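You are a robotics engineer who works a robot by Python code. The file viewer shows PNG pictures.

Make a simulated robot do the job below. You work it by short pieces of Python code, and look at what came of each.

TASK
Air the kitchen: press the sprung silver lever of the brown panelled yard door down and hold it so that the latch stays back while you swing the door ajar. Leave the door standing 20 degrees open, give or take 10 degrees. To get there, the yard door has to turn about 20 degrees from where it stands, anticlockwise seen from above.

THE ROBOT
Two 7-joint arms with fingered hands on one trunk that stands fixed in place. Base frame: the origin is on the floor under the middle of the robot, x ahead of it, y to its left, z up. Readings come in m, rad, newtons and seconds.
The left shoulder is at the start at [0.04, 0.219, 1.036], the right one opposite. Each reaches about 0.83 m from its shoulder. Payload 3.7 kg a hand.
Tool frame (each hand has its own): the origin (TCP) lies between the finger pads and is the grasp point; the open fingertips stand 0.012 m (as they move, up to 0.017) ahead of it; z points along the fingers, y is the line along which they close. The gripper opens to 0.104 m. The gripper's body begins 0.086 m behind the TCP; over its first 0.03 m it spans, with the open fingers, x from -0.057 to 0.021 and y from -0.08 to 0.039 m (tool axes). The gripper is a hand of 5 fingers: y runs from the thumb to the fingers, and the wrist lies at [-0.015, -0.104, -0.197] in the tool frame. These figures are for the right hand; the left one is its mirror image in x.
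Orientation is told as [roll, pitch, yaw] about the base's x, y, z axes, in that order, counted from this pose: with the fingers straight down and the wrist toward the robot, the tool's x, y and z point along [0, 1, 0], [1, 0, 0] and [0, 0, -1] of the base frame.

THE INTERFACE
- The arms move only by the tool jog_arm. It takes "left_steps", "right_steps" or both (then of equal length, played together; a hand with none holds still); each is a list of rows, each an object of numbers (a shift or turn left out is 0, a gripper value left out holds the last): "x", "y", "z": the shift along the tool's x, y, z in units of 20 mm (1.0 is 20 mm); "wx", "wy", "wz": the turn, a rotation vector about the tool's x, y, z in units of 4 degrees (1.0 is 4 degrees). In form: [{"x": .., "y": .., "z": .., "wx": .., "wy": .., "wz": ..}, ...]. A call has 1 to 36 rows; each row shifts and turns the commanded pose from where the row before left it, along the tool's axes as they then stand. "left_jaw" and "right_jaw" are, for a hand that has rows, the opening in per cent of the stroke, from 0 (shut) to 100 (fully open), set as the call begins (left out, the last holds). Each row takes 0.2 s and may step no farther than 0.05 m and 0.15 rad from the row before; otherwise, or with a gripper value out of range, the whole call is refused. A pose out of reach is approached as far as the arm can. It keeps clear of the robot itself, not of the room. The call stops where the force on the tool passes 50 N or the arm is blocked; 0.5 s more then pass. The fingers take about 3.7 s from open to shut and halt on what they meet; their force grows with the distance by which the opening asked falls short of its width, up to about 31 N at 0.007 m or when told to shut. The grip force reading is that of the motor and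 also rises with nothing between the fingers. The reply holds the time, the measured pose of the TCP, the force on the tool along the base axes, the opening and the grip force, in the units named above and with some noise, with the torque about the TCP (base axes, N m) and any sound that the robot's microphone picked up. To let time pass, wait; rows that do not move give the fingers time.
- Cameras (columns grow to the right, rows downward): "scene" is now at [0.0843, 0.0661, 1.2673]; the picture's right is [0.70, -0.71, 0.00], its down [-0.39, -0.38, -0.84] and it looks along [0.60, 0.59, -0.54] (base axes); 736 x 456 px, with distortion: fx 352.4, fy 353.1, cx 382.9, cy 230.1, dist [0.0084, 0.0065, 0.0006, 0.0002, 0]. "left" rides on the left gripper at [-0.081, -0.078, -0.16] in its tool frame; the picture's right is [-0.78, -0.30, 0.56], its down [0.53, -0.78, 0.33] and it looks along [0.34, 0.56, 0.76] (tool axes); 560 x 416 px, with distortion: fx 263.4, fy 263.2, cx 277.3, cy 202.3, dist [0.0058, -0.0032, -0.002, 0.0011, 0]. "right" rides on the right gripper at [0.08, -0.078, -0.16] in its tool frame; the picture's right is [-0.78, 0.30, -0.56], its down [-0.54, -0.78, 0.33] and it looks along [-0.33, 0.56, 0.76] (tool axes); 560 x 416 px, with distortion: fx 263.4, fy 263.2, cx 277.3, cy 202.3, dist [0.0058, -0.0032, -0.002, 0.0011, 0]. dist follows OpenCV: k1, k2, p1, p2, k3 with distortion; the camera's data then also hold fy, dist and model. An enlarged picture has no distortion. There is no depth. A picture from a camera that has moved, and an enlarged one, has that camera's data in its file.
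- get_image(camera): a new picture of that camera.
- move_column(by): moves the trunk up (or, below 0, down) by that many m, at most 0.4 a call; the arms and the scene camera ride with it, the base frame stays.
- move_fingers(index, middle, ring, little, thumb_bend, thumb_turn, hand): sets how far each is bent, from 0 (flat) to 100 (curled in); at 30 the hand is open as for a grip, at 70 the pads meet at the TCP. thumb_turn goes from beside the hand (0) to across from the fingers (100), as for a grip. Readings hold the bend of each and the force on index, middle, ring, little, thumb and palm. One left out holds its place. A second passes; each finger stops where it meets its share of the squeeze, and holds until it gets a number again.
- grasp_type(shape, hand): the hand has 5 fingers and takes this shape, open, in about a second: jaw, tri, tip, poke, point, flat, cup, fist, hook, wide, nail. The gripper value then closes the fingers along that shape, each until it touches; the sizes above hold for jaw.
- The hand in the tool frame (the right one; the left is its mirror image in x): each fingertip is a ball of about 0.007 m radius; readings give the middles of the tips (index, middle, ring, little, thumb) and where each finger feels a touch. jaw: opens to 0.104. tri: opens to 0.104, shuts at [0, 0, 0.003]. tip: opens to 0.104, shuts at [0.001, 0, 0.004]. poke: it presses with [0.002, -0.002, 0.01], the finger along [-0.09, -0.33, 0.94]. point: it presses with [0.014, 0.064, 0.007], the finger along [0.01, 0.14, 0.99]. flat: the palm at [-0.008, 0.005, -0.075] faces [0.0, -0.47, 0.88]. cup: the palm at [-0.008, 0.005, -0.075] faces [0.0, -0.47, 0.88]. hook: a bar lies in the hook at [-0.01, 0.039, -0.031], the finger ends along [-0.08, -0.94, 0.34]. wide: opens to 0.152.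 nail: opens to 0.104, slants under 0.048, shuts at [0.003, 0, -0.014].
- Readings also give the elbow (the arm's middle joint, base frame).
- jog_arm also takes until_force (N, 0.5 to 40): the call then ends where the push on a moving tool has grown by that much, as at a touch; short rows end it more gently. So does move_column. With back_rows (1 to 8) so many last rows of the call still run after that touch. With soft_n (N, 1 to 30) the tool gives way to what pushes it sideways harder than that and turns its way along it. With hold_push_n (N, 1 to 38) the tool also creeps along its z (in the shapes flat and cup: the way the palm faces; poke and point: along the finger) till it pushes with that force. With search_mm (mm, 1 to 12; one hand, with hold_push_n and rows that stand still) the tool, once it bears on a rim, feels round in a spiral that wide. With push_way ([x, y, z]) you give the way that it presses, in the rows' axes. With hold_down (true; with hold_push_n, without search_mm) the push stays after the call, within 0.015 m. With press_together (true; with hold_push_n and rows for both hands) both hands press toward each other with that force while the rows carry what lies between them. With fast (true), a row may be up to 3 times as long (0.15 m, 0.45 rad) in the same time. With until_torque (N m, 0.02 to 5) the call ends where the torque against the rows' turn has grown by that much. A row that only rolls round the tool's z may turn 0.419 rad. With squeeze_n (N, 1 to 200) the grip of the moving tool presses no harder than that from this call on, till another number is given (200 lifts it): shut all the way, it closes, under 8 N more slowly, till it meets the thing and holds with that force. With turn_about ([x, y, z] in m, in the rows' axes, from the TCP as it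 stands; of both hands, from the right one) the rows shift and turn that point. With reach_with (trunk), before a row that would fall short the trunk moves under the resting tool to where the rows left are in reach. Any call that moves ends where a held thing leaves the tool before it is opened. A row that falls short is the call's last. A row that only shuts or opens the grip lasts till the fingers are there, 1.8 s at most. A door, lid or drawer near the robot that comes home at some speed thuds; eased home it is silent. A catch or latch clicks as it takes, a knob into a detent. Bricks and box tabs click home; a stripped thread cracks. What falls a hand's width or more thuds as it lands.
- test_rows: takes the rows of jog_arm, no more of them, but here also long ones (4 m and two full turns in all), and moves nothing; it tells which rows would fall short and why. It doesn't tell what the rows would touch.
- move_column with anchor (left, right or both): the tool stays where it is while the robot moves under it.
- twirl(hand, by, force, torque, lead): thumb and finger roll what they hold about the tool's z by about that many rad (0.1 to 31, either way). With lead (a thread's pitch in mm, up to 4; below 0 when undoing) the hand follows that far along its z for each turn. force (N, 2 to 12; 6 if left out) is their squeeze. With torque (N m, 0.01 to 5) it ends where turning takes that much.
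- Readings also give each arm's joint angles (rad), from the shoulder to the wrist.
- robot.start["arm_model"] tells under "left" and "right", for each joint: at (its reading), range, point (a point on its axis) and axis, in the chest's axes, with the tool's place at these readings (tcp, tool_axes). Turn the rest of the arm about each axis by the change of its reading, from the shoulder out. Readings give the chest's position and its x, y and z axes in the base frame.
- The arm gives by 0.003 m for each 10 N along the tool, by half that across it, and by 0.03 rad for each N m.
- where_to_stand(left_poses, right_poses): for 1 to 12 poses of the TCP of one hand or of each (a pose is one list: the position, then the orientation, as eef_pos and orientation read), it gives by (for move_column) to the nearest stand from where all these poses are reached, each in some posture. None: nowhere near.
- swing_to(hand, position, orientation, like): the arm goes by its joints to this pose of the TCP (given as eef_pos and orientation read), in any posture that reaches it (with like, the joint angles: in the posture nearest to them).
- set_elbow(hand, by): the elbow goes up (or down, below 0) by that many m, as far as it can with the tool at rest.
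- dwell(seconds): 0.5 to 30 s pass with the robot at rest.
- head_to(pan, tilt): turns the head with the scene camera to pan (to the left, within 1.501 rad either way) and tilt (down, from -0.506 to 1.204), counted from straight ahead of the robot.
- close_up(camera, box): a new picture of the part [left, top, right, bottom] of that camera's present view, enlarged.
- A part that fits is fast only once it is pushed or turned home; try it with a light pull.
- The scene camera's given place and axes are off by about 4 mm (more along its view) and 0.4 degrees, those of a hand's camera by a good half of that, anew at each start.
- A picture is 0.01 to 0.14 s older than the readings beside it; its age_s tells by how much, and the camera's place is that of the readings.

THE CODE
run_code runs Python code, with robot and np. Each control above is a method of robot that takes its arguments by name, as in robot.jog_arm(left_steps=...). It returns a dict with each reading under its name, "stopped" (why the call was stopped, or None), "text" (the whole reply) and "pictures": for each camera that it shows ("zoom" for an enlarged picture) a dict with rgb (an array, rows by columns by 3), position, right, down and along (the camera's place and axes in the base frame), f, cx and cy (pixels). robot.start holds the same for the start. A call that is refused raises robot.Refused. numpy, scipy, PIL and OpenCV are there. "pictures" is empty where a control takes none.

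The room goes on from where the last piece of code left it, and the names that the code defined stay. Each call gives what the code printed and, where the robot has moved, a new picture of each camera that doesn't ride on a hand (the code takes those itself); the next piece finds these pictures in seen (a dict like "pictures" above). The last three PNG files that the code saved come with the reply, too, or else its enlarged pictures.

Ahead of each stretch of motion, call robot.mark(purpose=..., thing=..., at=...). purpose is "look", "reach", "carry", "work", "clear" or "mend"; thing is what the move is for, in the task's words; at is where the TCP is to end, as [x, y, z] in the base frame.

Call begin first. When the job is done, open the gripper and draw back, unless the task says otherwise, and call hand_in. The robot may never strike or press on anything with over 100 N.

Request:
begin()

```text
The code runs in /workdir/runs/start0.
time: 0.0
left_eef_pos: [0.3373, 0.4608, 1.1794]
left_orientation: [-0.002, -0.001, -0.003]
left_force: [-0.4, 0.3, -0.2]
left_wrist_torque: [0.02, 0.01, -0.04]
left_gripper_width: 0.1035
left_finger_force: 0.1
left_shape: jaw
left_bend: [30.0, 30.0, 30.0, 30.0, 30.0, 97.0]
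left_finger forces: [0.0, 0.0, 0.0, 0.0, 0.1, 0.1]
left_fingertips: [[-0.0062, 0.0574, 0.0026], [0.0105, 0.0592, 0.0036], [0.0285, 0.0598, -0.0005], [0.0429, 0.0571, -0.0189], [0.0005, -0.0597, 0.0016]]
left_joint angles: [0.328, 2.077, 0.344, 1.531, 2.051, -1.576, 0.126]
left_elbow: [0.005, 0.4935, 1.1926]
right_eef_pos: [0.3572, 0.0388, 1.1739]
right_orientation: [-0.001, 0.0, 0.0]
right_force: [-0.3, -0.9, -0.1]
right_wrist_torque: [0.01, 0.0, 0.01]
right_gripper_width: 0.1039
right_finger_force: 0.1
right_shape: jaw
right_bend: [30.0, 30.0, 30.0, 30.0, 30.0, 97.0]
right_finger forces: [0.0, 0.0, 0.0, 0.0, 0.0, 0.0]
right_fingertips: [[0.0057, 0.0575, 0.0028], [-0.0115, 0.059, 0.0042], [-0.0283, 0.0594, -0.0001], [-0.0427, 0.0569, -0.0192], [0.0002, -0.0596, 0.0019]]
right_joint angles: [2.351, 0.166, -1.286, 1.553, -1.436, 1.874, -1.712]
right_elbow: [0.2616, -0.2519, 1.2622]
trunk travel left (down, up): [-0.273, 0.198]
chest position: [0.0006, 0.0028, 1.0356]
chest axes: [[1.0, 0.0, -0.0001], [0.0, 1.0, -0.0021], [0.0001, 0.0021, 1.0]]
head pan, tilt: [0.778, 0.572]
at 0 s; pictures: scene
```

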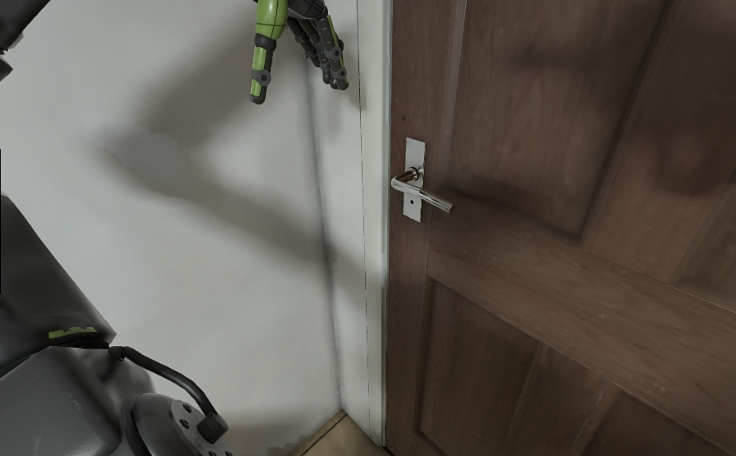

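```python
from PIL import Image
import cv2, json
print(robot.start.keys())
print(robot.start['arm_model'])
P0=robot.start['pictures']['scene']
print({k:v for k,v in P0.items() if k!='rgb'})
z=robot.close_up(camera='scene',box=[370,125,490,235])
Z0=z['pictures']['zoom']
print({k:v for k,v in Z0.items() if k!='rgb'}, Z0['rgb'].shape)
Image.fromarray(Z0['rgb']).save('z0.png')
L0=robot.get_image(camera='left')['pictures']['left']
R0=robot.get_image(camera='right')['pictures']['right']
Image.fromarray(L0['rgb']).save('l0.png');Image.fromarray(R0['rgb']).save('r0.png')
print({k:v for k,v in L0.items() if k!='rgb'});print({k:v for k,v in R0.items() if k!='rgb'})
```

```text
dict_keys(['stopped', 'text', 'time', 'left_eef_pos', 'left_orientation', 'left_force', 'left_wrist_torque', 'left_gripper_width', 'left_finger_force', 'left_shape', 'left_bend', 'left_finger forces', 'left_fingertips', 'left_joint angles', 'left_elbow', 'right_eef_pos', 'right_orientation', 'right_force', 'right_wrist_torque', 'right_gripper_width', 'right_finger_force', 'right_shape', 'right_bend', 'right_finger forces', 'right_fingertips', 'right_joint angles', 'right_elbow', 'trunk travel left (down, up)', 'chest position', 'chest axes', 'head pan, tilt', 'pictures', 'arm_model'])
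{'left': {'at': [0.32847, 2.07712, 0.34435, 1.53118, 2.05041, -1.57586, 0.12654], 'range': [[-1.15192, 2.96706], [-0.40143, 2.56563], [-2.56563, 2.56563], [0.03491, 2.51327], [-2.86234, 2.86234], [-2.00713, 2.00713], [-3.00197, 3.00197]], 'point': [[0.0399, 0.1484, 0.0009], [0.0399, 0.2169, 0.0011], [0.025, 0.3001, 0.0449], [0.0062, 0.4908, 0.1589], [0.0764, 0.4961, 0.2239], [0.2334, 0.4702, 0.3435], [0.2665, 0.4703, 0.2996]], 'axis': [[0.0, -1.0, -0.0021], [0.9465, -0.0007, 0.3227], [0.1565, -0.8736, -0.4608], [0.5852, 0.4578, -0.6693], [-0.7889, 0.1303, -0.6006], [-0.1034, -0.9915, -0.0792], [-0.6018, -0.0011, 0.7986]], 'slides': [False, False, False, False, False, False, False], 'tcp': [0.3378, 0.4556, 0.1462], 'tool_axes': [[0.0027, 1.0, 0.0033], [1.0, -0.0027, 0.0], [0.0, 0.0033, -1.0]]}, 'right': {'at': [2.35148, 0.16511, -1.28666, 1.55317, -1.43676, 1.87483, -1.71287], 'range': [[-1.15192, 2.96706], [-0.40143, 2.56563], [-2.56563, 2.56563], [0.03491, 2.51327], [-2.86234, 2.86234], [-2.00713, 2.00713], [-3.00197, 3.00197]], 'point': [[0.0399, -0.1528, 0.0003], [0.0399, -0.2213, 0.0001], [0.1066, -0.2371, 0.0662], [0.2605, -0.255, 0.2265], [0.2677, -0.1703, 0.2706], [0.2532, 0.0175, 0.3352], [0.2863, 0.0177, 0.2913]], 'axis': [[0.0, -1.0, -0.0021], [0.7038, 0.0015, -0.7104], [0.7008, -0.1658, 0.6939], [-0.7083, -0.2779, 0.6489], [-0.0729, 0.9431, 0.3244], [-0.7905, 0.1437, -0.5954], [0.602, 0.0037, -0.7985]], 'slides': [False, False, False, False, False, False, False], 'tcp': [0.3577, 0.0334, 0.1381], 'tool_axes': [[-0.0005, 1.0, 0.0043], [1.0, 0.0005, 0.0003], [0.0003, 0.0043, -1.0]]}}
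{'position': array([0.0843, 0.0661, 1.2673]), 'right': array([ 0.7026, -0.7116,  0.0014]), 'down': array([-0.3855, -0.3823, -0.8398]), 'along': array([ 0.5981,  0.5895, -0.5429]), 'f': 352.4, 'cx': 382.9, 'cy': 230.1, 'fy': 353.1, 'dist': array([0.0084, 0.0065, 0.0006, 0.0002, 0.    ]), 'model': 'radial', 'age_s': 0.044}
{'position': array([0.0843, 0.0661, 1.2673]), 'right': array([ 0.7026, -0.7116,  0.0014]), 'down': array([-0.3855, -0.3823, -0.8398]), 'along': array([ 0.5981,  0.5895, -0.5429]), 'f': 1458.6, 'cx': 173.2, 'cy': 434.0, 'age_s': 0.044} (454, 736, 3)
{'position': array([0.26  , 0.3814, 1.3389]), 'right': array([-0.2995, -0.7753, -0.556 ]), 'down': array([-0.7748,  0.5378, -0.3324]), 'along': array([ 0.5568,  0.3312, -0.7618]), 'f': 263.4, 'cx': 277.3, 'cy': 202.3, 'fy': 263.2, 'dist': array([ 0.0058, -0.0032, -0.002 ,  0.0011,  0.    ]), 'model': 'radial', 'age_s': 0.033}
{'position': array([0.2808, 0.1179, 1.3332]), 'right': array([ 0.2968, -0.7749,  0.5581]), 'down': array([-0.7763, -0.5361, -0.3315]), 'along': array([ 0.556 , -0.3348, -0.7607]), 'f': 263.4, 'cx': 277.3, 'cy': 202.3, 'fy': 263.2, 'dist': array([ 0.0058, -0.0032, -0.002 ,  0.0011,  0.    ]), 'model': 'radial', 'age_s': 0.041}
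at 0 s; pictures: z0.png, l0.png, r0.png
```

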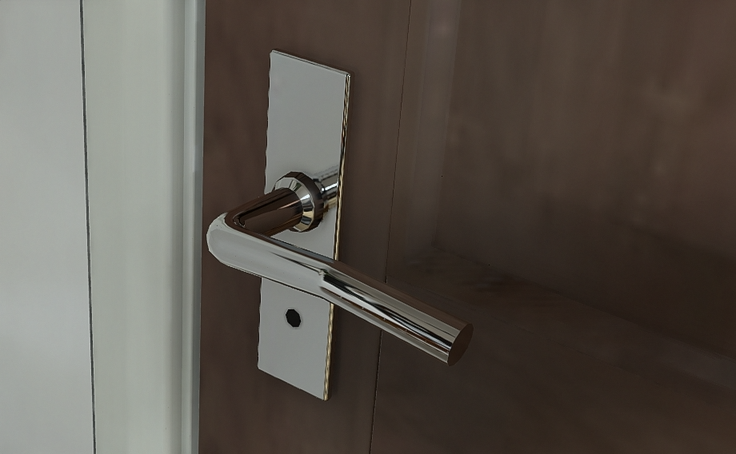

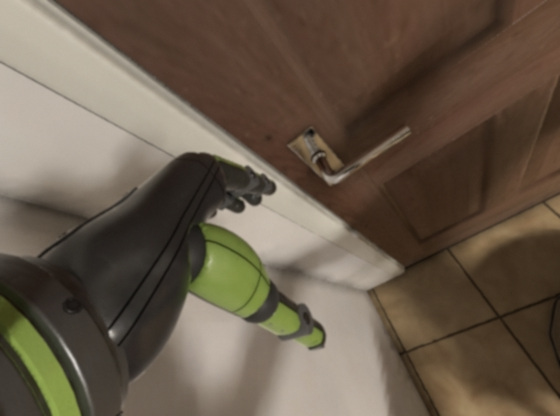

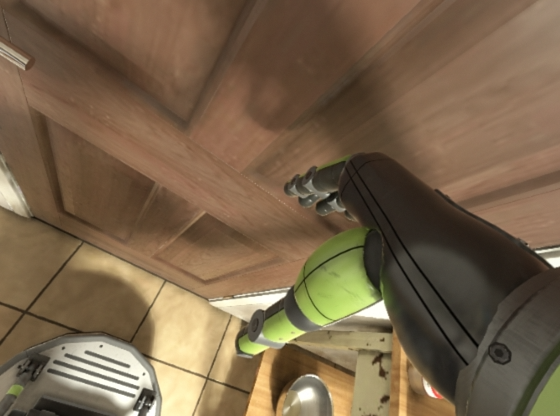

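```python
ZL=robot.close_up(camera='left',box=[275,100,425,210])['pictures']['zoom']
Image.fromarray(ZL['rgb']).save('zl.png')
ZR=robot.close_up(camera='right',box=[0,10,100,85])['pictures']['zoom']
Image.fromarray(ZR['rgb']).save('zr.png')
ZR2=robot.close_up(camera='right',box=[0,170,300,400])['pictures']['zoom']
Image.fromarray(ZR2['rgb']).save('zr2.png')
for Z in (ZL,ZR,ZR2): print({k:v for k,v in Z.items() if k!='rgb'}, Z['rgb'].shape)
```

```text
{'position': array([0.26  , 0.3814, 1.3389]), 'right': array([-0.2995, -0.7753, -0.556 ]), 'down': array([-0.7748,  0.5378, -0.3324]), 'along': array([ 0.5568,  0.3312, -0.7618]), 'f': 986.3, 'cx': 8.6, 'cy': 383.1, 'age_s': 0.033} (414, 560, 3)
{'position': array([0.2808, 0.1179, 1.3332]), 'right': array([ 0.2968, -0.7749,  0.5581]), 'down': array([-0.7763, -0.5361, -0.3315]), 'along': array([ 0.556 , -0.3348, -0.7607]), 'f': 1457.0, 'cx': 1536.3, 'cy': 1058.3, 'age_s': 0.041} (414, 560, 3)
{'position': array([0.2808, 0.1179, 1.3332]), 'right': array([ 0.2968, -0.7749,  0.5581]), 'down': array([-0.7763, -0.5361, -0.3315]), 'along': array([ 0.556 , -0.3348, -0.7607]), 'f': 469.6, 'cx': 508.5, 'cy': 57.5, 'age_s': 0.041} (414, 560, 3)
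at 0 s; pictures: zl.png, zr.png, zr2.png
```

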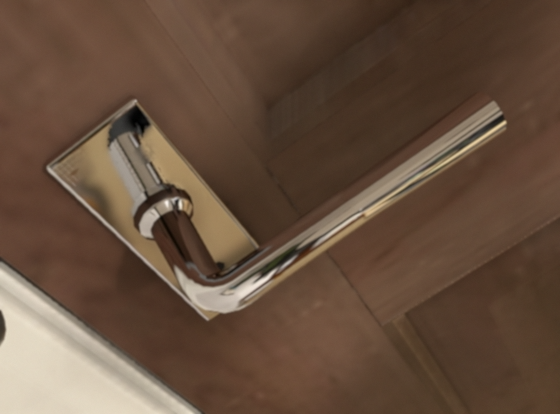

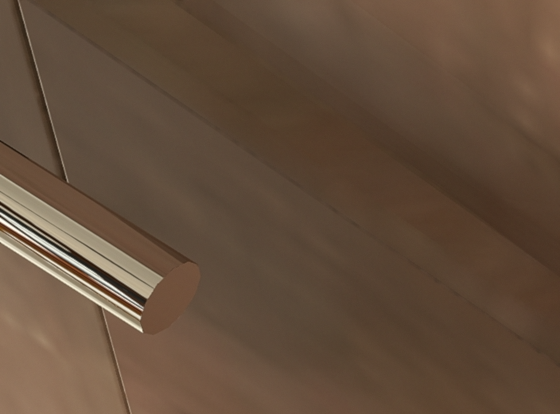

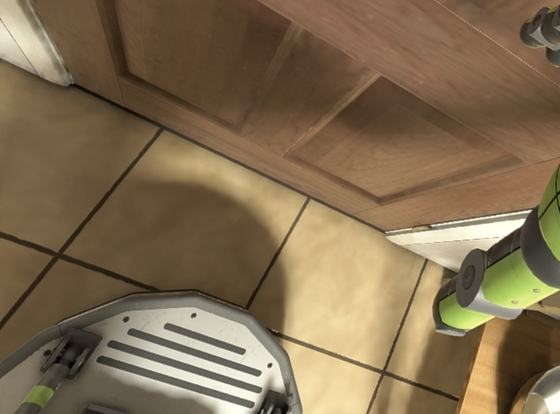

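```python
np.set_printoptions(precision=4,suppress=True)
def ray(P,u,v):
    if 'dist' in P and P.get('dist') is not None:
        K=np.array([[P['f'],0,P['cx']],[0,P.get('fy',P['f']),P['cy']],[0,0,1]])
        x,y=cv2.undistortPoints(np.array([[[u,v]]],float),K,np.array(P['dist']))[0,0]
    else:
        x=(u-P['cx'])/P['f'];y=(v-P['cy'])/P['f']
    d=P['along']+x*P['right']+y*P['down']
    return np.array(P['position']),d/np.linalg.norm(d)
def tri(*obs):
    A=np.zeros((3,3));b=np.zeros(3);rs=[ray(*o) for o in obs]
    for o,d in rs:
        M=np.eye(3)-np.outer(d,d);A+=M;b+=M@o
    p=np.linalg.solve(A,b)
    return p,[round(float(np.linalg.norm(np.cross(p-o,d))),4) for o,d in rs]
def onplane(P,u,v,ax,val):
    o,d=ray(P,u,v);return o+d*(val-o[ax])/d[ax]
def proj(P,p):
    q=np.array(p)-P['position'];x=q@P['right']/(q@P['along']);y=q@P['down']/(q@P['along'])
    return np.array([P['cx']+P['f']*x,P['cy']+P.get('fy',P['f'])*y])
print('tip',tri((Z0,460,344),(ZL,499,113),(ZR,170,298)))
print('plate TL',tri((Z0,272,50),(ZL,47,168)))
print('plate TR',tri((Z0,349,73),(ZL,136,100)))
print('plate BL',tri((Z0,258,368),(ZL,208,320)))
print('rose',tri((Z0,298,202),(ZL,163,213)))
print('bend',tri((Z0,226,236),(ZL,212,295)))
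print('door foot L',onplane(ZR2,72,84,2,0),onplane(P0,385,447,2,0),onplane(L0,405,269,2,0))
print('door foot R',onplane(ZR2,386,234,2,0))
for uv in [(162,128),(308,197)]: print(onplane(ZR2,*uv,2,0))
for uv in [(200,292),(250,312),(290,355),(130,295)]: print('base',onplane(ZR2,*uv,2,0.2),onplane(ZR2,*uv,2,0.3))
```

```text
tip (array([0.4761, 0.3111, 1.013 ]), [0.0013, 0.0024, 0.0012])
plate TL (array([0.5275, 0.4489, 1.0749]), [0.0019, 0.0019])
plate TR (array([0.5266, 0.408 , 1.0754]), [0.0018, 0.0018])
plate BL (array([0.5259, 0.4484, 0.9261]), [0.0017, 0.0017])
rose (array([0.5247, 0.4286, 1.0154]), [0.0016, 0.0016])
bend (array([0.4779, 0.4274, 1.0155]), [0.0023, 0.0023])
door foot L [0.5235 0.4827 0.    ] [0.5242 0.4881 0.    ] [0.5186 0.4925 0.    ]
door foot R [ 0.5224 -0.3142  0.    ]
[0.5213 0.2886 0.    ]
[ 0.5221 -0.0804  0.    ]
base [0.2575 0.036  0.2   ] [0.2595 0.0432 0.3   ]
base [ 0.2553 -0.0627  0.2   ] [ 0.2575 -0.0467  0.3   ]
base [ 0.2127 -0.1712  0.2   ] [ 0.2187 -0.1457  0.3   ]
base [0.2184 0.1332 0.2   ] [0.2239 0.1319 0.3   ]
at 0 s; pictures: none, as the robot has not moved
```

```python
print('corner',onplane(P0,345,414,2,0),onplane(L0,373,290,2,0),onplane(P0,300,455,2,0),onplane(L0,432,414,2,0))
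robot.mark(purpose='look',thing='yard door hinge side',at=robot.start['right_eef_pos'])
r=robot.head_to(pan=-0.45,tilt=0.45)
print(r['text'])
```

```text
corner [0.5022 0.6713 0.    ] [0.4965 0.6671 0.    ] [0.308  0.6722 0.    ] [0.02  0.688 0.   ]
time: 1.8
left_eef_pos: [0.3374, 0.4606, 1.1793]
left_orientation: [-0.002, -0.001, -0.003]
left_force: [-0.8, 0.6, -0.9]
left_wrist_torque: [-0.01, -0.02, -0.01]
left_gripper_width: 0.1035
left_finger_force: 0.1
left_shape: jaw
left_bend: [30.0, 30.0, 30.0, 30.0, 30.0, 97.0]
left_finger forces: [0.0, 0.0, 0.0, 0.1, 0.1, 0.0]
left_fingertips: [[-0.0062, 0.0574, 0.0026], [0.0105, 0.0592, 0.0036], [0.0285, 0.0598, -0.0005], [0.0429, 0.0571, -0.0189], [0.0005, -0.0597, 0.0016]]
left_joint angles: [0.328, 2.077, 0.344, 1.531, 2.051, -1.576, 0.127]
left_elbow: [0.005, 0.4935, 1.1926]
right_eef_pos: [0.3572, 0.0388, 1.1736]
right_orientation: [-0.003, 0.0, 0.0]
right_force: [-0.7, 0.2, -0.3]
right_wrist_torque: [-0.02, -0.01, -0.03]
right_gripper_width: 0.1039
right_finger_force: 0.2
right_shape: jaw
right_bend: [30.0, 30.0, 30.0, 30.0, 30.0, 97.0]
right_finger forces: [0.0, 0.0, 0.0, 0.1, 0.1, 0.0]
right_fingertips: [[0.0057, 0.0575, 0.0028], [-0.0115, 0.059, 0.0042], [-0.0283, 0.0594, -0.0001], [-0.0427, 0.0569, -0.0192], [0.0002, -0.0596, 0.0019]]
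right_joint angles: [2.351, 0.164, -1.286, 1.553, -1.436, 1.874, -1.714]
right_elbow: [0.2616, -0.2519, 1.2622]
trunk travel left (down, up): [-0.273, 0.198]
chest position: [0.0006, 0.0027, 1.0356]
chest axes: [[1.0, 0.0, -0.0001], [0.0, 1.0, -0.0021], [0.0001, 0.0021, 1.0]]
head pan, tilt: [-0.45, 0.45]
at 2 s; pictures: scene
```

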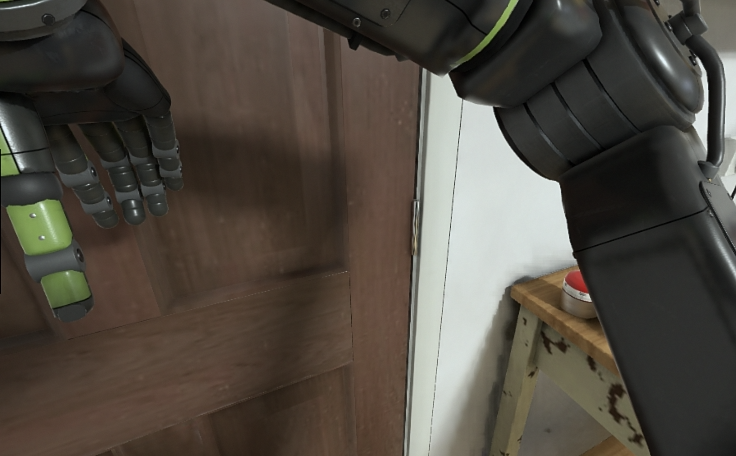

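```python
P1=seen['scene']
print({k:v for k,v in P1.items() if k!='rgb'})
Z1=robot.close_up(camera='scene',box=[355,185,475,265])['pictures']['zoom']
Image.fromarray(Z1['rgb']).save('z1.png')
print(onplane(P1,415,228,0,0.522),onplane(ZR2,422,228,0,0.522))
print('table',onplane(P1,512,288,0,0.48))
from scipy.spatial.transform import Rotation as Rot
from scipy.optimize import least_squares
AM=robot.start['arm_model']
def fk(h,q,chest=np.array([0.0006,0.0028,1.0356])):
    m=AM[h];R=np.eye(3);t=np.zeros(3);pts=[]
    for i in range(7):
        p=np.array(m['point'][i]);a=np.array(m['axis'][i]);a/=np.linalg.norm(a)
        pts.append(R@p+t+chest)
        Ri=Rot.from_rotvec(a*(q[i]-m['at'][i])).as_matrix()
        t=t+R@(p-Ri@p);R=R@Ri
    return R@np.array(m['tcp'])+t+chest,R@np.array(m['tool_axes']).T,np.array(pts)
for h in ('left','right'):
    print(fk(h,r[h+'_joint angles']))
    print(fk(h,np.zeros(7)))
```

```text
{'position': array([ 0.1038, -0.0379,  1.2787]), 'right': array([-0.4359, -0.9   ,  0.0019]), 'down': array([-0.3915,  0.1877, -0.9008]), 'along': array([ 0.8104, -0.3934, -0.4341]), 'f': 352.4, 'cx': 382.9, 'cy': 230.1, 'fy': 353.1, 'dist': array([0.0084, 0.0065, 0.0006, 0.0002, 0.    ]), 'model': 'radial', 'age_s': 0.031}
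[ 0.522  -0.2957  1.0469] [ 0.522  -0.3071  0.2519]
table [ 0.48   -0.4813  0.9065]
(array([0.3384, 0.4584, 1.1815]), array([[ 0.0024,  1.    , -0.0009],
       [ 1.    , -0.0024,  0.0023],
       [ 0.0023, -0.0009, -1.    ]]), array([[0.0405, 0.1512, 1.0365],
       [0.0405, 0.2197, 1.0367],
       [0.0256, 0.3029, 1.0805],
       [0.0069, 0.4936, 1.1945],
       [0.0771, 0.499 , 1.2594],
       [0.2342, 0.4731, 1.3789],
       [0.2673, 0.4732, 1.335 ]]))
(array([0.0055, 0.2063, 0.2062]), array([[ 0.0001,  0.7988, -0.6016],
       [ 1.    ,  0.0011,  0.0017],
       [ 0.002 , -0.6016, -0.7988]]), array([[0.0405, 0.1512, 1.0365],
       [0.0405, 0.2197, 1.0367],
       [0.0405, 0.2198, 0.9415],
       [0.0606, 0.2203, 0.7194],
       [0.0407, 0.2204, 0.6257],
       [0.0408, 0.2209, 0.4266],
       [0.0408, 0.221 , 0.3717]]))
(array([0.3579, 0.0368, 1.1735]), array([[-0.0033,  1.    , -0.0007],
       [ 1.    ,  0.0033,  0.004 ],
       [ 0.004 , -0.0007, -1.    ]]), array([[ 0.0405, -0.15  ,  1.0359],
       [ 0.0405, -0.2185,  1.0357],
       [ 0.1072, -0.2342,  1.1018],
       [ 0.2612, -0.2519,  1.262 ],
       [ 0.2683, -0.1671,  1.3061],
       [ 0.2537,  0.0207,  1.3707],
       [ 0.2867,  0.0209,  1.3267]]))
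(array([ 0.0053, -0.2017,  0.2054]), array([[ 0.0001,  0.7987, -0.6017],
       [ 1.    ,  0.0012,  0.0016],
       [ 0.002 , -0.6017, -0.7987]]), array([[ 0.0405, -0.15  ,  1.0359],
       [ 0.0405, -0.2185,  1.0358],
       [ 0.0405, -0.2183,  0.9406],
       [ 0.0605, -0.2178,  0.7185],
       [ 0.0405, -0.2176,  0.6249],
       [ 0.0405, -0.2172,  0.4257],
       [ 0.0406, -0.2171,  0.3708]]))
at 2 s; pictures: z1.png
```

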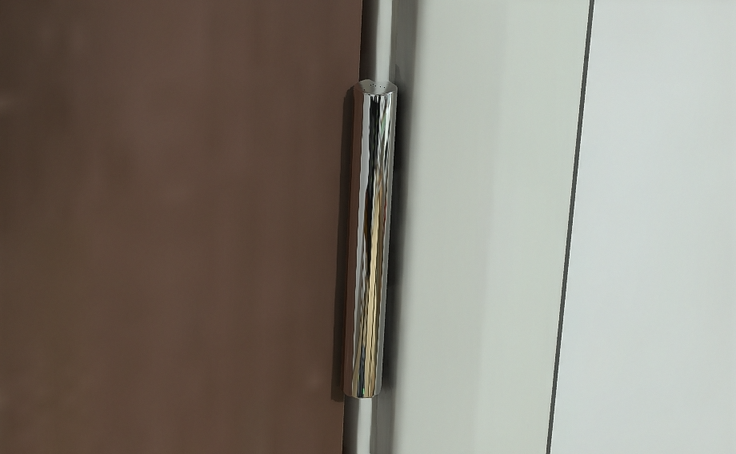

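```python
RB=np.array([[0,1,0],[1,0,0],[0,0,-1.]]).T
def o2R(o): return Rot.from_euler('xyz',o).as_matrix()@RB
def R2o(R): return Rot.from_matrix(R@RB.T).as_euler('xyz')
def pose(r,h): return np.array(r[h+'_eef_pos']),o2R(r[h+'_orientation'])
HINGE=np.array([0.524,-0.300,0]);SP=np.array([0.477,0.428,1.0145])
def Rx(a): return Rot.from_rotvec([np.radians(a),0,0]).as_matrix()
def Rz(a): return Rot.from_rotvec([0,0,np.radians(a)]).as_matrix()
def moved(p,R,lev,door):
    p=SP+Rx(lev)@(p-SP);R=Rx(lev)@R
    return HINGE+Rz(door)@(p-HINGE),Rz(door)@R
HOOK=np.array([0.012,0.042,-0.031])
def ik(h,p,R,q0,chest,w=0.02):
    lo,hi=np.array(AM[h]['range']).T
    def f(q):
        a,B,_=fk(h,q,chest)
        return np.r_[(a-p)*5,Rot.from_matrix(B@R.T).as_rotvec(),w*(q-q0)]
    s=least_squares(f,np.clip(q0,lo+.021,hi-.021),bounds=(lo+.02,hi-.02))
    return s.x,np.linalg.norm(s.fun[:6])
for pit in (55,65,75):
    Rg=o2R([0,-np.radians(pit),0]);pg=np.array([0.477,0.355,1.014])-Rg@HOOK
    ps=[moved(pg,Rg,l,d) for l,d in [(0,0),(40,0),(40,10),(40,20),(20,20),(0,20)]]
    ps.append((ps[-1][0]+Rz(20)@np.array([0,0,0.04]),ps[-1][1]))
    print(pit,[ (p+R@np.array([0.015,-0.104,-0.197])).round(3).tolist() for p,R in ps])
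    print(robot.where_to_stand(left_poses=[list(p)+list(R2o(R)) for p,R in ps])['text'])
    print(robot.where_to_stand(left_poses=[list(p)+list(R2o(R)) for p,R in ps[:-1]])['text'])
```

```text
55 [[0.257, 0.358, 0.99], [0.257, 0.39, 0.95], [0.141, 0.334, 0.95], [0.037, 0.258, 0.95], [0.044, 0.239, 0.967], [0.048, 0.227, 0.99], [0.048, 0.227, 1.03]]
by: None
by: None
65 [[0.265, 0.358, 0.952], [0.265, 0.415, 0.921], [0.145, 0.359, 0.921], [0.036, 0.283, 0.921], [0.047, 0.254, 0.932], [0.055, 0.23, 0.952], [0.055, 0.23, 0.992]]
by: None
by: None
75 [[0.279, 0.358, 0.916], [0.279, 0.438, 0.894], [0.154, 0.384, 0.894], [0.041, 0.309, 0.894], [0.056, 0.27, 0.898], [0.069, 0.234, 0.916], [0.069, 0.234, 0.956]]
by: None
by: None
at 2 s; pictures: scene
```

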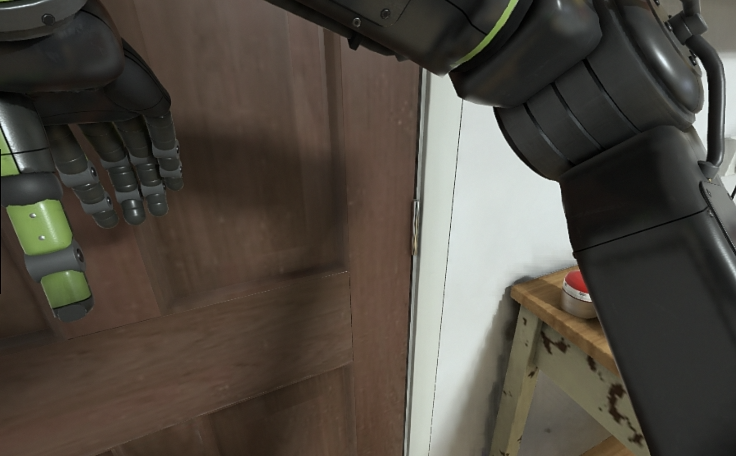

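```python
import time
def wts(h,ps):
    t=robot.where_to_stand(**{h+'_poses':[[float(x) for x in list(p)+list(R2o(R))] for p,R in ps]})
    return t.get('by',t['text'])
t0=time.time()
for h in ('left','right'):
  H=HOOK*np.array([1 if h=='left' else -1,1,1])
  for pit in (-15,0,20,40,65,80):
    Rg=o2R([0,-np.radians(pit),0]);pg=np.array([0.477,0.355,1.014])-Rg@H
    ps=[moved(pg,Rg,l,d) for l,d in [(0,0),(40,0),(40,10),(40,20),(0,20)]]
    print(h,pit,[wts(h,[x]) for x in ps],round(time.time()-t0))
```

```text
left -15 [0.0, 0.0, 0.0, -0.1, -0.1] 0
left 0 [0.0, 0.0, -0.1, -0.2, -0.1] 1
left 20 [0.0, 0.0, -0.2, None, -0.2] 1
left 40 [0.0, 0.0, None, None, None] 2
left 65 [0.0, 0.0, 0.1, None, None] 2
left 80 [0.0, 0.0, 0.0, 0.1, 0.1] 3
right -15 [None, None, 0.1, 0.0, None] 3
right 0 [None, None, None, 0.0, None] 4
right 20 [None, None, None, None, None] 4
right 40 [None, None, None, None, None] 5
right 65 [None, None, None, None, None] 5
right 80 [None, None, None, None, None] 5
at 2 s; pictures: scene
```

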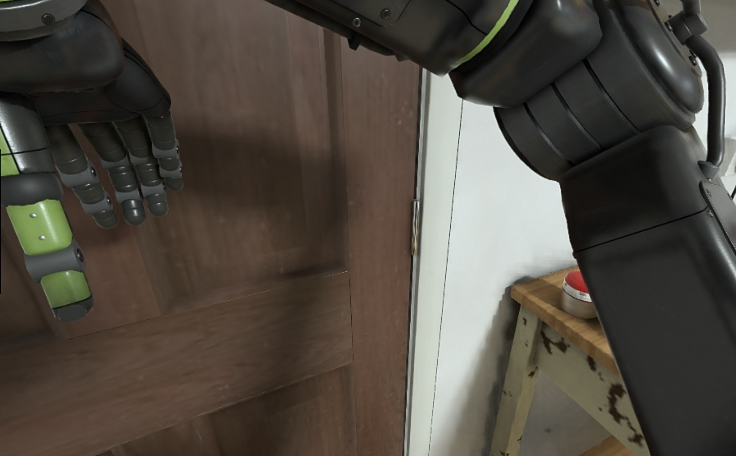

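```python
from scipy.spatial.transform import Slerp
def interp(a,b,n):
    s=Slerp([0,1],Rot.from_matrix([a[1],b[1]]))
    return [(a[0]+(b[0]-a[0])*t,s(t).as_matrix()) for t in np.arange(1,n+1)/n]
C0=np.array([0.0006,0.0028,1.0356])
for pit,up in ((70,0.19),(75,0.18),(80,0.15)):
    print('---',pit,up)
    Rg=o2R([0,-np.radians(pit),0]);pg=np.array([0.477,0.355,1.014])-Rg@HOOK
    q=np.array(r['left_joint angles']);a=pose(r,'left')
    for u in np.linspace(0,up,8):
        C=C0+[0,0,u];q,e=ik('left',*a,q,C)
    print('raised',q.round(2),round(e,4),fk('left',q,C)[2][3])
    path=interp(a,(pg+[0,0,0.04],Rg),12)+[(pg,Rg)]+[moved(pg,Rg,l,0) for l in (10,20,30,40)]+[moved(pg,Rg,40,d) for d in range(2,21,2)]+[moved(pg,Rg,l,20) for l in (30,20,10,0)]
    pe,Re=path[-1]
    path+=[(pe+[0,0,0.03],Re),(pe+Rz(20)@[-0.03,0.02,0.03],Re),(pe+Rz(20)@[-0.06,0.04,0.01],Re),(pe+Rz(20)@[-0.09,0.06,-0.04],Re)]
    for i,(p,R) in enumerate(path):
        q,e=ik('left',p,R,q,C)
        if i%3==0 or i>=len(path)-5: print(i,p.round(3),q.round(2),round(e,4),fk('left',q,C)[2][3].round(2))
```

```text
--- 70 0.19
raised [ 1.02  1.98 -0.67  2.04  1.81 -1.17  0.21] 0.0002 [-0.0479  0.516   1.3007]
0 [0.35  0.451 1.165] [ 1.06  2.01 -0.78  2.12  1.74 -0.99  0.26] 0.0002 [-0.06  0.51  1.3 ]
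3 [0.389 0.421 1.121] [ 1.18  2.02 -1.16  2.32  1.15 -0.54  0.68] 0.0007 [-0.07  0.51  1.28]
6 [0.427 0.392 1.077] [ 1.79  1.92 -2.03  2.37 -0.01 -0.48  1.43] 0.0012 [-0.05  0.52  1.2 ]
9 [0.466 0.363 1.033] [ 1.81  1.55 -2.55  2.2  -1.06 -1.01  2.36] 0.0007 [0.06 0.54 1.22]
12 [0.492 0.343 0.964] [ 1.37  1.09 -2.48  1.86 -1.14 -1.59  2.59] 0.0002 [0.19 0.5  1.18]
15 [0.492 0.38  0.928] [ 1.35  1.09 -2.55  1.69 -1.28 -1.51  2.27] 0.0001 [0.19 0.5  1.18]
18 [0.443 0.391 0.921] [ 1.29  1.19 -2.55  1.8  -1.35 -1.55  2.03] 0.0001 [0.16 0.51 1.18]
21 [0.372 0.379 0.921] [ 1.14  1.23 -2.55  1.98 -1.37 -1.74  1.84] 0.0001 [0.14 0.51 1.16]
24 [0.301 0.36  0.921] [ 0.89  1.19 -2.48  2.1  -1.44 -1.99  1.64] 0.0003 [0.13 0.51 1.13]
27 [0.261 0.328 0.928] [ 0.3   1.18 -1.91  2.16 -1.62 -1.99  1.58] 0.0003 [0.08 0.51 1.09]
30 [0.274 0.293 0.964] [ 0.1   1.1  -1.61  2.27 -1.66 -1.99  1.89] 0.0001 [0.06 0.49 1.07]
31 [0.274 0.293 0.994] [ 0.11  1.15 -1.6   2.38 -1.68 -1.98  1.82] 0.0001 [0.06 0.5  1.08]
32 [0.239 0.302 0.994] [-0.12  1.18 -1.5   2.38 -1.8  -1.99  1.86] 0.0003 [0.02 0.51 1.09]
33 [0.204 0.31  0.974] [-0.4   1.16 -1.32  2.29 -1.89 -1.99  1.95] 0.0004 [-0.01  0.5   1.09]
34 [0.169 0.319 0.924] [-0.58  1.05 -1.17  2.07 -1.92 -1.99  2.12] 0.0003 [-0.05  0.49  1.08]
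--- 75 0.18
raised [ 1.01  1.96 -0.62  2.02  1.82 -1.21  0.22] 0.0002 [-0.0444  0.5173  1.2895]
0 [0.351 0.451 1.165] [ 1.06  2.01 -0.75  2.11  1.76 -1.02  0.26] 0.0003 [-0.06  0.51  1.29]
3 [0.39  0.421 1.121] [ 1.2   2.02 -1.16  2.32  1.15 -0.53  0.68] 0.0008 [-0.07  0.51  1.27]
6 [0.43  0.392 1.078] [ 1.9   1.94 -2.11  2.37 -0.04 -0.47  1.42] 0.0012 [-0.05  0.52  1.18]
9 [0.47  0.363 1.034] [ 1.79  1.52 -2.55  2.18 -1.12 -1.08  2.4 ] 0.0007 [0.07 0.54 1.21]
12 [0.496 0.343 0.965] [ 1.34  1.06 -2.46  1.81 -1.17 -1.66  2.61] 0.0002 [0.2  0.49 1.16]
15 [0.496 0.379 0.929] [ 1.34  1.08 -2.55  1.63 -1.34 -1.57  2.32] 0.0001 [0.19 0.49 1.16]
18 [0.448 0.391 0.922] [ 1.29  1.18 -2.55  1.75 -1.42 -1.58  2.08] 0.0001 [0.16 0.51 1.16]
21 [0.376 0.379 0.922] [ 1.15  1.24 -2.55  1.93 -1.45 -1.75  1.87] 0.0001 [0.14 0.52 1.16]
24 [0.306 0.36  0.922] [ 0.93  1.2  -2.52  2.06 -1.51 -1.99  1.66] 0.0002 [0.13 0.51 1.13]
27 [0.266 0.328 0.929] [ 0.33  1.19 -1.92  2.13 -1.68 -1.99  1.6 ] 0.0004 [0.08 0.51 1.09]
30 [0.278 0.295 0.965] [ 0.08  1.09 -1.56  2.24 -1.72 -1.99  1.88] 0.0001 [0.05 0.49 1.05]
31 [0.278 0.295 0.995] [ 0.09  1.14 -1.55  2.35 -1.74 -1.97  1.82] 0.0001 [0.05 0.5  1.07]
32 [0.243 0.303 0.995] [-0.14  1.17 -1.44  2.35 -1.86 -1.99  1.85] 0.0003 [0.02 0.5  1.08]
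33 [0.208 0.312 0.975] [-0.43  1.14 -1.25  2.27 -1.95 -1.99  1.95] 0.0004 [-0.02  0.5   1.08]
34 [0.173 0.32  0.925] [-0.62  1.03 -1.09  2.05 -1.99 -1.99  2.12] 0.0004 [-0.06  0.48  1.07]
--- 80 0.15
raised [ 0.99  1.91 -0.48  1.96  1.83 -1.34  0.23] 0.0002 [-0.0303  0.522   1.255 ]
0 [0.351 0.451 1.165] [ 1.07  1.97 -0.64  2.06  1.79 -1.13  0.26] 0.0003 [-0.05  0.52  1.26]
3 [0.392 0.421 1.122] [ 1.2   2.04 -1.06  2.31  1.26 -0.57  0.62] 0.0007 [-0.07  0.51  1.24]
6 [0.432 0.392 1.079] [ 1.89  1.95 -2.02  2.39  0.03 -0.47  1.39] 0.0013 [-0.05  0.52  1.15]
9 [0.473 0.363 1.036] [ 1.86  1.55 -2.55  2.2  -1.14 -1.07  2.39] 0.0008 [0.06 0.54 1.18]
12 [0.5   0.343 0.967] [ 1.39  1.07 -2.46  1.83 -1.2  -1.7   2.6 ] 0.0002 [0.2  0.49 1.14]
15 [0.5   0.378 0.931] [ 1.39  1.11 -2.55  1.64 -1.41 -1.57  2.34] 0.0001 [0.19 0.5  1.14]
18 [0.452 0.39  0.924] [ 1.36  1.24 -2.55  1.76 -1.52 -1.55  2.11] 0.0001 [0.15 0.52 1.15]
21 [0.38  0.379 0.924] [ 1.22  1.32 -2.55  1.96 -1.56 -1.69  1.89] 0.0001 [0.12 0.52 1.14]
24 [0.31  0.36  0.924] [ 1.02  1.29 -2.55  2.1  -1.62 -1.92  1.66] 0.0001 [0.12 0.52 1.12]
27 [0.27  0.329 0.931] [ 0.42  1.25 -2.    2.18 -1.76 -1.99  1.58] 0.0006 [0.08 0.52 1.08]
30 [0.282 0.296 0.967] [ 0.09  1.12 -1.53  2.28 -1.79 -1.99  1.84] 0.0002 [0.06 0.5  1.03]
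31 [0.282 0.296 0.997] [ 0.1   1.18 -1.53  2.39 -1.8  -1.97  1.78] 0.0001 [0.06 0.51 1.05]
32 [0.247 0.305 0.997] [-0.14  1.21 -1.41  2.4  -1.92 -1.99  1.81] 0.0003 [0.03 0.51 1.06]
33 [0.212 0.313 0.977] [-0.46  1.18 -1.18  2.32 -2.02 -1.99  1.91] 0.0005 [-0.01  0.51  1.06]
34 [0.177 0.322 0.927] [-0.68  1.05 -1.    2.1  -2.07 -1.99  2.09] 0.0004 [-0.06  0.49  1.05]
at 2 s; pictures: none, as the robot has not moved
```

```python
def show(r,hs=('left',)):
    print('t',r['time'],'stopped',r['stopped'])
    for h in hs:
        for k in ('eef_pos','orientation','force','wrist_torque','bend','finger forces','fingertips','joint angles','elbow'):
            print(' ',h,k,r.get(h+'_'+k))
        for k in r:
            if k.startswith(h) and 'touch' in k: print(' ',k,r[k])
    for k in r:
        if 'sound' in k or 'hear' in k: print(k,r[k])
robot.mark(purpose='reach',thing='silver lever of the yard door',at=[0.49,0.345,1.01])
r=robot.head_to(pan=0.7,tilt=0.75)
r=robot.move_column(by=0.18,anchor='left')
print(r['stopped'])
r=robot.grasp_type(shape='hook',hand='left')
print(r['text'])
L1=robot.get_image(camera='left')['pictures']['left'];Image.fromarray(L1['rgb']).save('l1.png')
```

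```text
None
time: 11.3
left_eef_pos: [0.3382, 0.4601, 1.1785]
left_orientation: [-0.002, 0.001, -0.001]
left_force: [-0.6, -0.2, -0.4]
left_wrist_torque: [-0.02, -0.01, -0.02]
left_gripper_width: 0.0402
left_finger_force: 0.0
left_shape: hook
left_bend: [56.0, 49.0, 56.0, 63.0, 76.0, 13.0]
left_finger forces: [0.0, 0.1, 0.0, 0.2, 0.0, 0.0]
left_fingertips: [[-0.0092, 0.0352, -0.0148], [0.0103, 0.0392, -0.0084], [0.0283, 0.033, -0.0141], [0.047, 0.0243, -0.0291], [-0.0479, 0.0498, -0.0421]]
left_joint angles: [1.096, 1.908, -0.648, 2.021, 1.777, -1.288, 0.241]
left_elbow: [-0.0382, 0.5212, 1.2742]
right_eef_pos: [0.3583, 0.0395, 1.3534]
right_orientation: [-0.003, 0.0, 0.0]
right_force: [0.7, -0.2, 0.0]
right_wrist_torque: [-0.03, 0.02, 0.03]
right_gripper_width: 0.1039
right_finger_force: 0.2
right_shape: jaw
right_bend: [30.0, 30.0, 30.0, 30.0, 30.0, 97.0]
right_finger forces: [0.0, 0.0, 0.0, 0.0, 0.0, 0.0]
right_fingertips: [[0.0057, 0.0575, 0.0028], [-0.0115, 0.059, 0.0042], [-0.0283, 0.0594, -0.0001], [-0.0427, 0.0569, -0.0192], [0.0002, -0.0596, 0.0019]]
right_joint angles: [2.353, 0.164, -1.285, 1.55, -1.436, 1.878, -1.716]
right_elbow: [0.2626, -0.252, 1.4418]
trunk travel left (down, up): [-0.453, 0.018]
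chest position: [0.0004, 0.0018, 1.2145]
chest axes: [[1.0, 0.0, -0.0008], [0.0, 1.0, -0.0022], [0.0008, 0.0022, 1.0]]
head pan, tilt: [0.702, 0.75]
at 11 s; pictures: scene, l1.png
```

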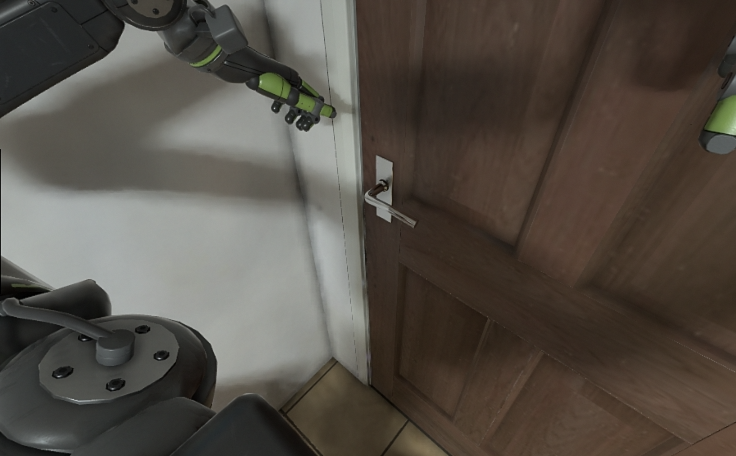

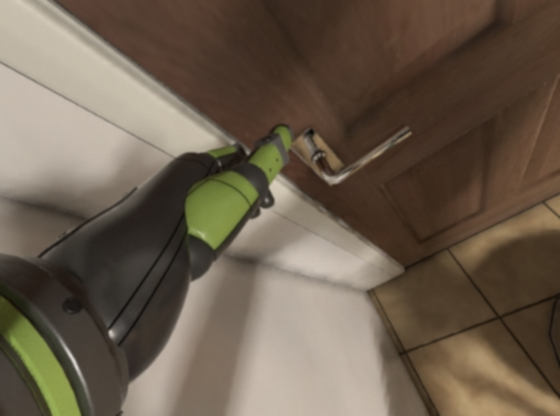

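```python
P2=seen['scene'];r2=r
Z2=robot.close_up(camera='scene',box=[330,148,460,233])['pictures']['zoom']
Image.fromarray(Z2['rgb']).save('z2.png')
ZH=robot.close_up(camera='scene',box=[200,45,350,140])['pictures']['zoom']
im=ZH['rgb'].copy();p,R=pose(r,'left')
for t in r['left_fingertips']: cv2.circle(im,tuple(int(x) for x in proj(ZH,p+R@np.array(t))),3,(255,0,0),-1)
a=proj(ZH,p+R@np.array([-0.03,0.039,-0.031]));b=proj(ZH,p+R@np.array([0.07,0.039,-0.031]))
cv2.line(im,tuple(int(x) for x in a),tuple(int(x) for x in b),(0,255,255),1)
Image.fromarray(im).save('zh.png')
ZL2=robot.close_up(camera='left',box=[150,115,310,235])['pictures']['zoom']
Image.fromarray(ZL2['rgb']).save('zl2.png')
```

```text
at 11 s; pictures: z2.png, zh.png, zl2.png
```

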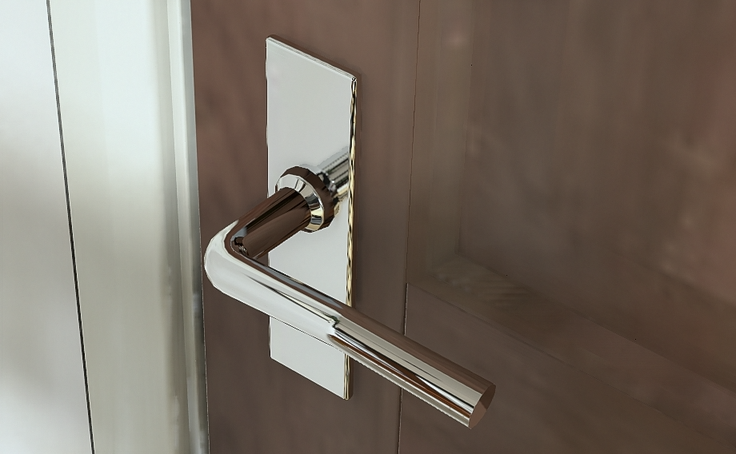

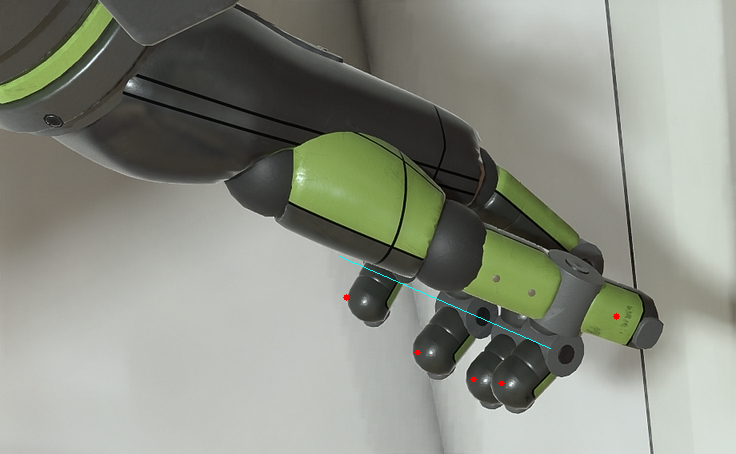

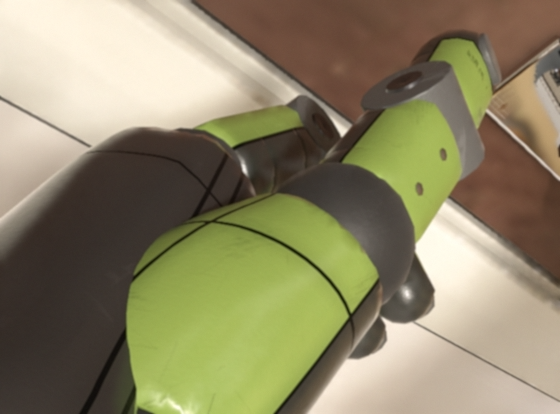

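```python
print('tip',tri((Z0,460,344),(ZL,499,113),(ZR,170,298),(Z2,482,407)))
print('plate TL',tri((Z0,272,50),(ZL,47,168),(Z2,267,38)))
print('plate TR',tri((Z0,349,73),(ZL,136,100),(Z2,355,79)))
print('plate BL',tri((Z0,258,368),(ZL,208,320),(Z2,271,358)))
print('rose',tri((Z0,298,202),(ZL,163,213),(Z2,305,200)))
print('bend',tri((Z0,226,236),(ZL,212,295),(Z2,220,258)))
p,R=pose(r2,'left')
def intool(P,u,v,xt):
    o,d=ray(P,u,v);o=R.T@(o-p);d=R.T@d
    return o+d*(xt-o[0])/d[0]
t=tri((ZH,585,256),(ZL2,320,124));print('PIP',R.T@(t[0]-p),t[1])
for n,uv,x in [('iMCP',(480,172),-0.018),('iPIP',(585,256),-0.019),('iDIP',(566,354),-0.018),('itip',(514,384),-0.009),('mtip',(486,380),0.010),('rtip',(433,352),0.028),('rDIP',(483,317),0.021),('ltip',(367,298),0.047),('thumbIP',(578,265),-0.05),('thumb tip',(628,318),-0.048),('palm',(150,180),0.0)]:
    print(n,intool(ZH,*uv,x))
print('wall',onplane(P2,333,358,2,0.0),onplane(P2,280,410,2,0.0))
```

```text
tip (array([0.4764, 0.3109, 1.0127]), [0.0012, 0.0026, 0.0012, 0.0009])
plate TL (array([0.5282, 0.4489, 1.0743]), [0.0018, 0.0021, 0.0009])
plate TR (array([0.5274, 0.4078, 1.0747]), [0.0018, 0.002, 0.001])
plate BL (array([0.5268, 0.4483, 0.9251]), [0.0015, 0.0021, 0.0012])
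rose (array([0.5253, 0.4284, 1.0147]), [0.0015, 0.0017, 0.0009])
bend (array([0.4779, 0.4274, 1.0154]), [0.0023, 0.0023, 0.0001])
PIP [-0.016   0.0656 -0.0439] [0.0023, 0.0023]
iMCP [-0.018   0.033  -0.0799]
iPIP [-0.019   0.065  -0.0469]
iDIP [-0.018   0.0539 -0.0202]
itip [-0.009   0.0397 -0.0129]
mtip [ 0.01    0.0435 -0.0067]
rtip [ 0.028   0.0384 -0.0122]
rDIP [ 0.021   0.0543 -0.0202]
ltip [ 0.047   0.0312 -0.0267]
thumbIP [-0.05    0.0366 -0.0618]
thumb tip [-0.048   0.0539 -0.0403]
palm [ 0.     -0.0506 -0.0971]
wall [0.506  0.6901 0.    ] [0.2293 0.6938 0.    ]
at 11 s; pictures: none, as the robot has not moved
```

```python
def rows(start,path):
    out=[];p,R=start
    for q,S in path:
        d=R.T@(q-p)/0.02;w=Rot.from_matrix(R.T@S).as_rotvec()/np.radians(4)
        out.append(dict(zip(('x','y','z','wx','wy','wz'),[float(v) for v in np.r_[d,w]])));p,R=q,S
    return out
SP=np.array([0.477,0.4284,1.0147])
HOOK=np.array([0.010,0.040,-0.036])
def plan(pit,yaw=0):
    Rg=o2R([0,-np.radians(pit),np.radians(yaw)]);pg=np.array([0.477,0.350,1.0135])-Rg@HOOK
    return pg,Rg
for pit,yaw in ((70,-4),(75,-4),(80,-4)):
    pg,Rg=plan(pit,yaw);a=pose(r,'left')
    path=interp(a,(pg+[0,0,0.04],Rg),6)+[(pg,Rg)]+[moved(pg,Rg,l,0) for l in (15,30,45)]+[moved(pg,Rg,40,d) for d in (4,8,12,16,20,22)]+[moved(pg,Rg,l,21) for l in (30,20,10,0)]
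    pe,Re=path[-1]
    path+=[(pe+[0,0,0.03],Re),(pe+Rz(20)@[-0.03,0.02,0.03],Re),(pe+Rz(20)@[-0.06,0.04,0.02],Re),(pe+Rz(20)@[-0.1,0.07,-0.04],Re)]
    t=robot.test_rows(left_steps=rows(a,path));print(pit,len(path),t['text'])
```

```text
70 24 every row is in reach
left fingertips at the last pose, as now bent (base frame): [[0.152, 0.31, 0.963], [0.153, 0.329, 0.965], [0.14, 0.344, 0.961], [0.12, 0.357, 0.958], [0.143, 0.265, 0.985]]
75 24 every row is in reach
left fingertips at the last pose, as now bent (base frame): [[0.152, 0.31, 0.965], [0.153, 0.329, 0.968], [0.141, 0.344, 0.964], [0.121, 0.358, 0.959], [0.142, 0.265, 0.986]]
80 24 every row is in reach
left fingertips at the last pose, as now bent (base frame): [[0.153, 0.31, 0.966], [0.154, 0.329, 0.969], [0.142, 0.344, 0.964], [0.122, 0.358, 0.959], [0.141, 0.265, 0.985]]
at 11 s; pictures: scene
```

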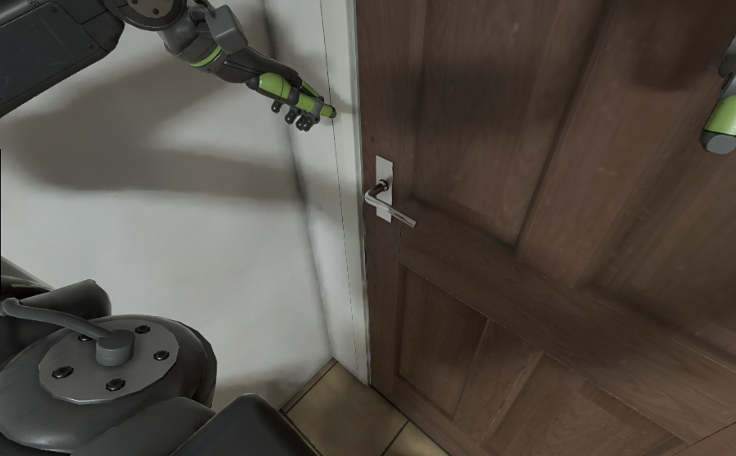

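```python
pg,Rg=plan(70,-4)
pre=(pg+np.array([-0.002,0,0.04]),Rg)
robot.mark(purpose='reach',thing='silver lever of the yard door',at=pre[0].tolist())
r=robot.move_fingers(little=22,hand='left')
print(r['left_bend'],r['left_fingertips'],r['left_shape'])
def smooth(a,b,n):
    s=Slerp([0,1],Rot.from_matrix([a[1],b[1]]));u=np.arange(1,n+1)/n
    ts=np.clip(0.4*u+0.6*(3*u**2-2*u**3),0,1)
    return [(a[0]+(b[0]-a[0])*t,s(t).as_matrix()) for t in ts]
a=pose(r,'left');b=pose(r,'right')
LS=rows(a,smooth(a,pre,18));RS=rows(b,smooth(b,(np.array([0.30,-0.15,b[0][2]]),b[1]),18))
t=robot.test_rows(left_steps=LS,right_steps=RS);print(t['text'])
ft=np.array(r['left_fingertips'])
if t['text'].startswith('every row') and np.abs(ft[:3]-np.array(r2['left_fingertips'])[:3]).max()<0.003:
    r=robot.jog_arm(left_steps=LS,right_steps=RS);print(r['text'])
    Z3=robot.close_up(camera='scene',box=[300,130,460,240])['pictures']['zoom'];Image.fromarray(Z3['rgb']).save('z3.png')
    L3=robot.get_image(camera='left')['pictures']['left'];Image.fromarray(L3['rgb']).save('l3.png')
print(pre[0],R2o(pre[1]))
```

```text
[59.0, 52.0, 58.0, 46.0, 76.0, 13.0] [[-0.0085, 0.0348, -0.0159], [0.0103, 0.0366, -0.0103], [0.0272, 0.0302, -0.0151], [0.0462, 0.0414, -0.0166], [-0.0505, 0.0477, -0.0411]] fingers
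every row is in reach
left fingertips at the last pose, as now bent (base frame): [[0.489, 0.331, 1.04], [0.497, 0.349, 1.04], [0.491, 0.367, 1.037], [0.494, 0.385, 1.047], [0.467, 0.291, 1.062]]
right fingertips at the last pose, as now bent (base frame): [[0.357, -0.146, 1.351], [0.358, -0.163, 1.35], [0.358, -0.18, 1.354], [0.356, -0.195, 1.373], [0.24, -0.152, 1.352]]
time: 18.2
left_eef_pos: [0.4929, 0.3393, 1.0026]
left_orientation: [0.007, -1.213, -0.076]
left_force: [-0.9, -0.2, -0.3]
left_wrist_torque: [0.02, 0.0, -0.01]
left_gripper_width: 0.036
left_finger_force: 0.0
left_shape: fingers
left_bend: [59.0, 52.0, 58.0, 22.0, 76.0, 13.0]
left_finger forces: [0.0, 0.0, 0.0, 0.1, 0.0, 0.0]
left_fingertips: [[-0.0085, 0.0348, -0.0159], [0.0103, 0.0366, -0.0103], [0.0272, 0.0302, -0.0151], [0.0495, 0.0623, -0.0211], [-0.0505, 0.0477, -0.0411]]
left_joint angles: [1.517, 1.258, -2.457, 1.986, -1.223, -1.37, 2.564]
left_elbow: [0.1463, 0.5174, 1.1965]
right_eef_pos: [0.2997, -0.1518, 1.3532]
right_orientation: [-0.003, 0.002, 0.0]
right_force: [-0.5, 0.5, -0.2]
right_wrist_torque: [-0.01, 0.0, -0.01]
right_gripper_width: 0.1039
right_finger_force: 0.0
right_shape: jaw
right_bend: [30.0, 30.0, 30.0, 30.0, 30.0, 97.0]
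right_finger forces: [0.0, 0.1, 0.1, 0.0, 0.1, 0.0]
right_fingertips: [[0.0057, 0.0575, 0.0028], [-0.0115, 0.059, 0.0042], [-0.0283, 0.0594, -0.0001], [-0.0427, 0.0569, -0.0192], [0.0002, -0.0596, 0.0019]]
right_joint angles: [2.52, 0.775, -1.337, 1.967, -1.182, 1.885, -1.861]
right_elbow: [0.1765, -0.427, 1.4137]
left joints allow a turn about the tool's z of: [1.571, -3.142]
right joints allow a turn about the tool's z of: [1.047, -1.396]
trunk travel left (down, up): [-0.453, 0.018]
chest position: [0.002, 0.0004, 1.2164]
chest axes: [[1.0, 0.0, -0.0011], [0.0, 1.0, -0.0008], [0.0011, 0.0008, 1.0]]
head pan, tilt: [0.702, 0.75]
[0.4944 0.3386 1.0036] [ 0.     -1.2217 -0.0698]
at 18 s; pictures: scene, z3.png, l3.png
```

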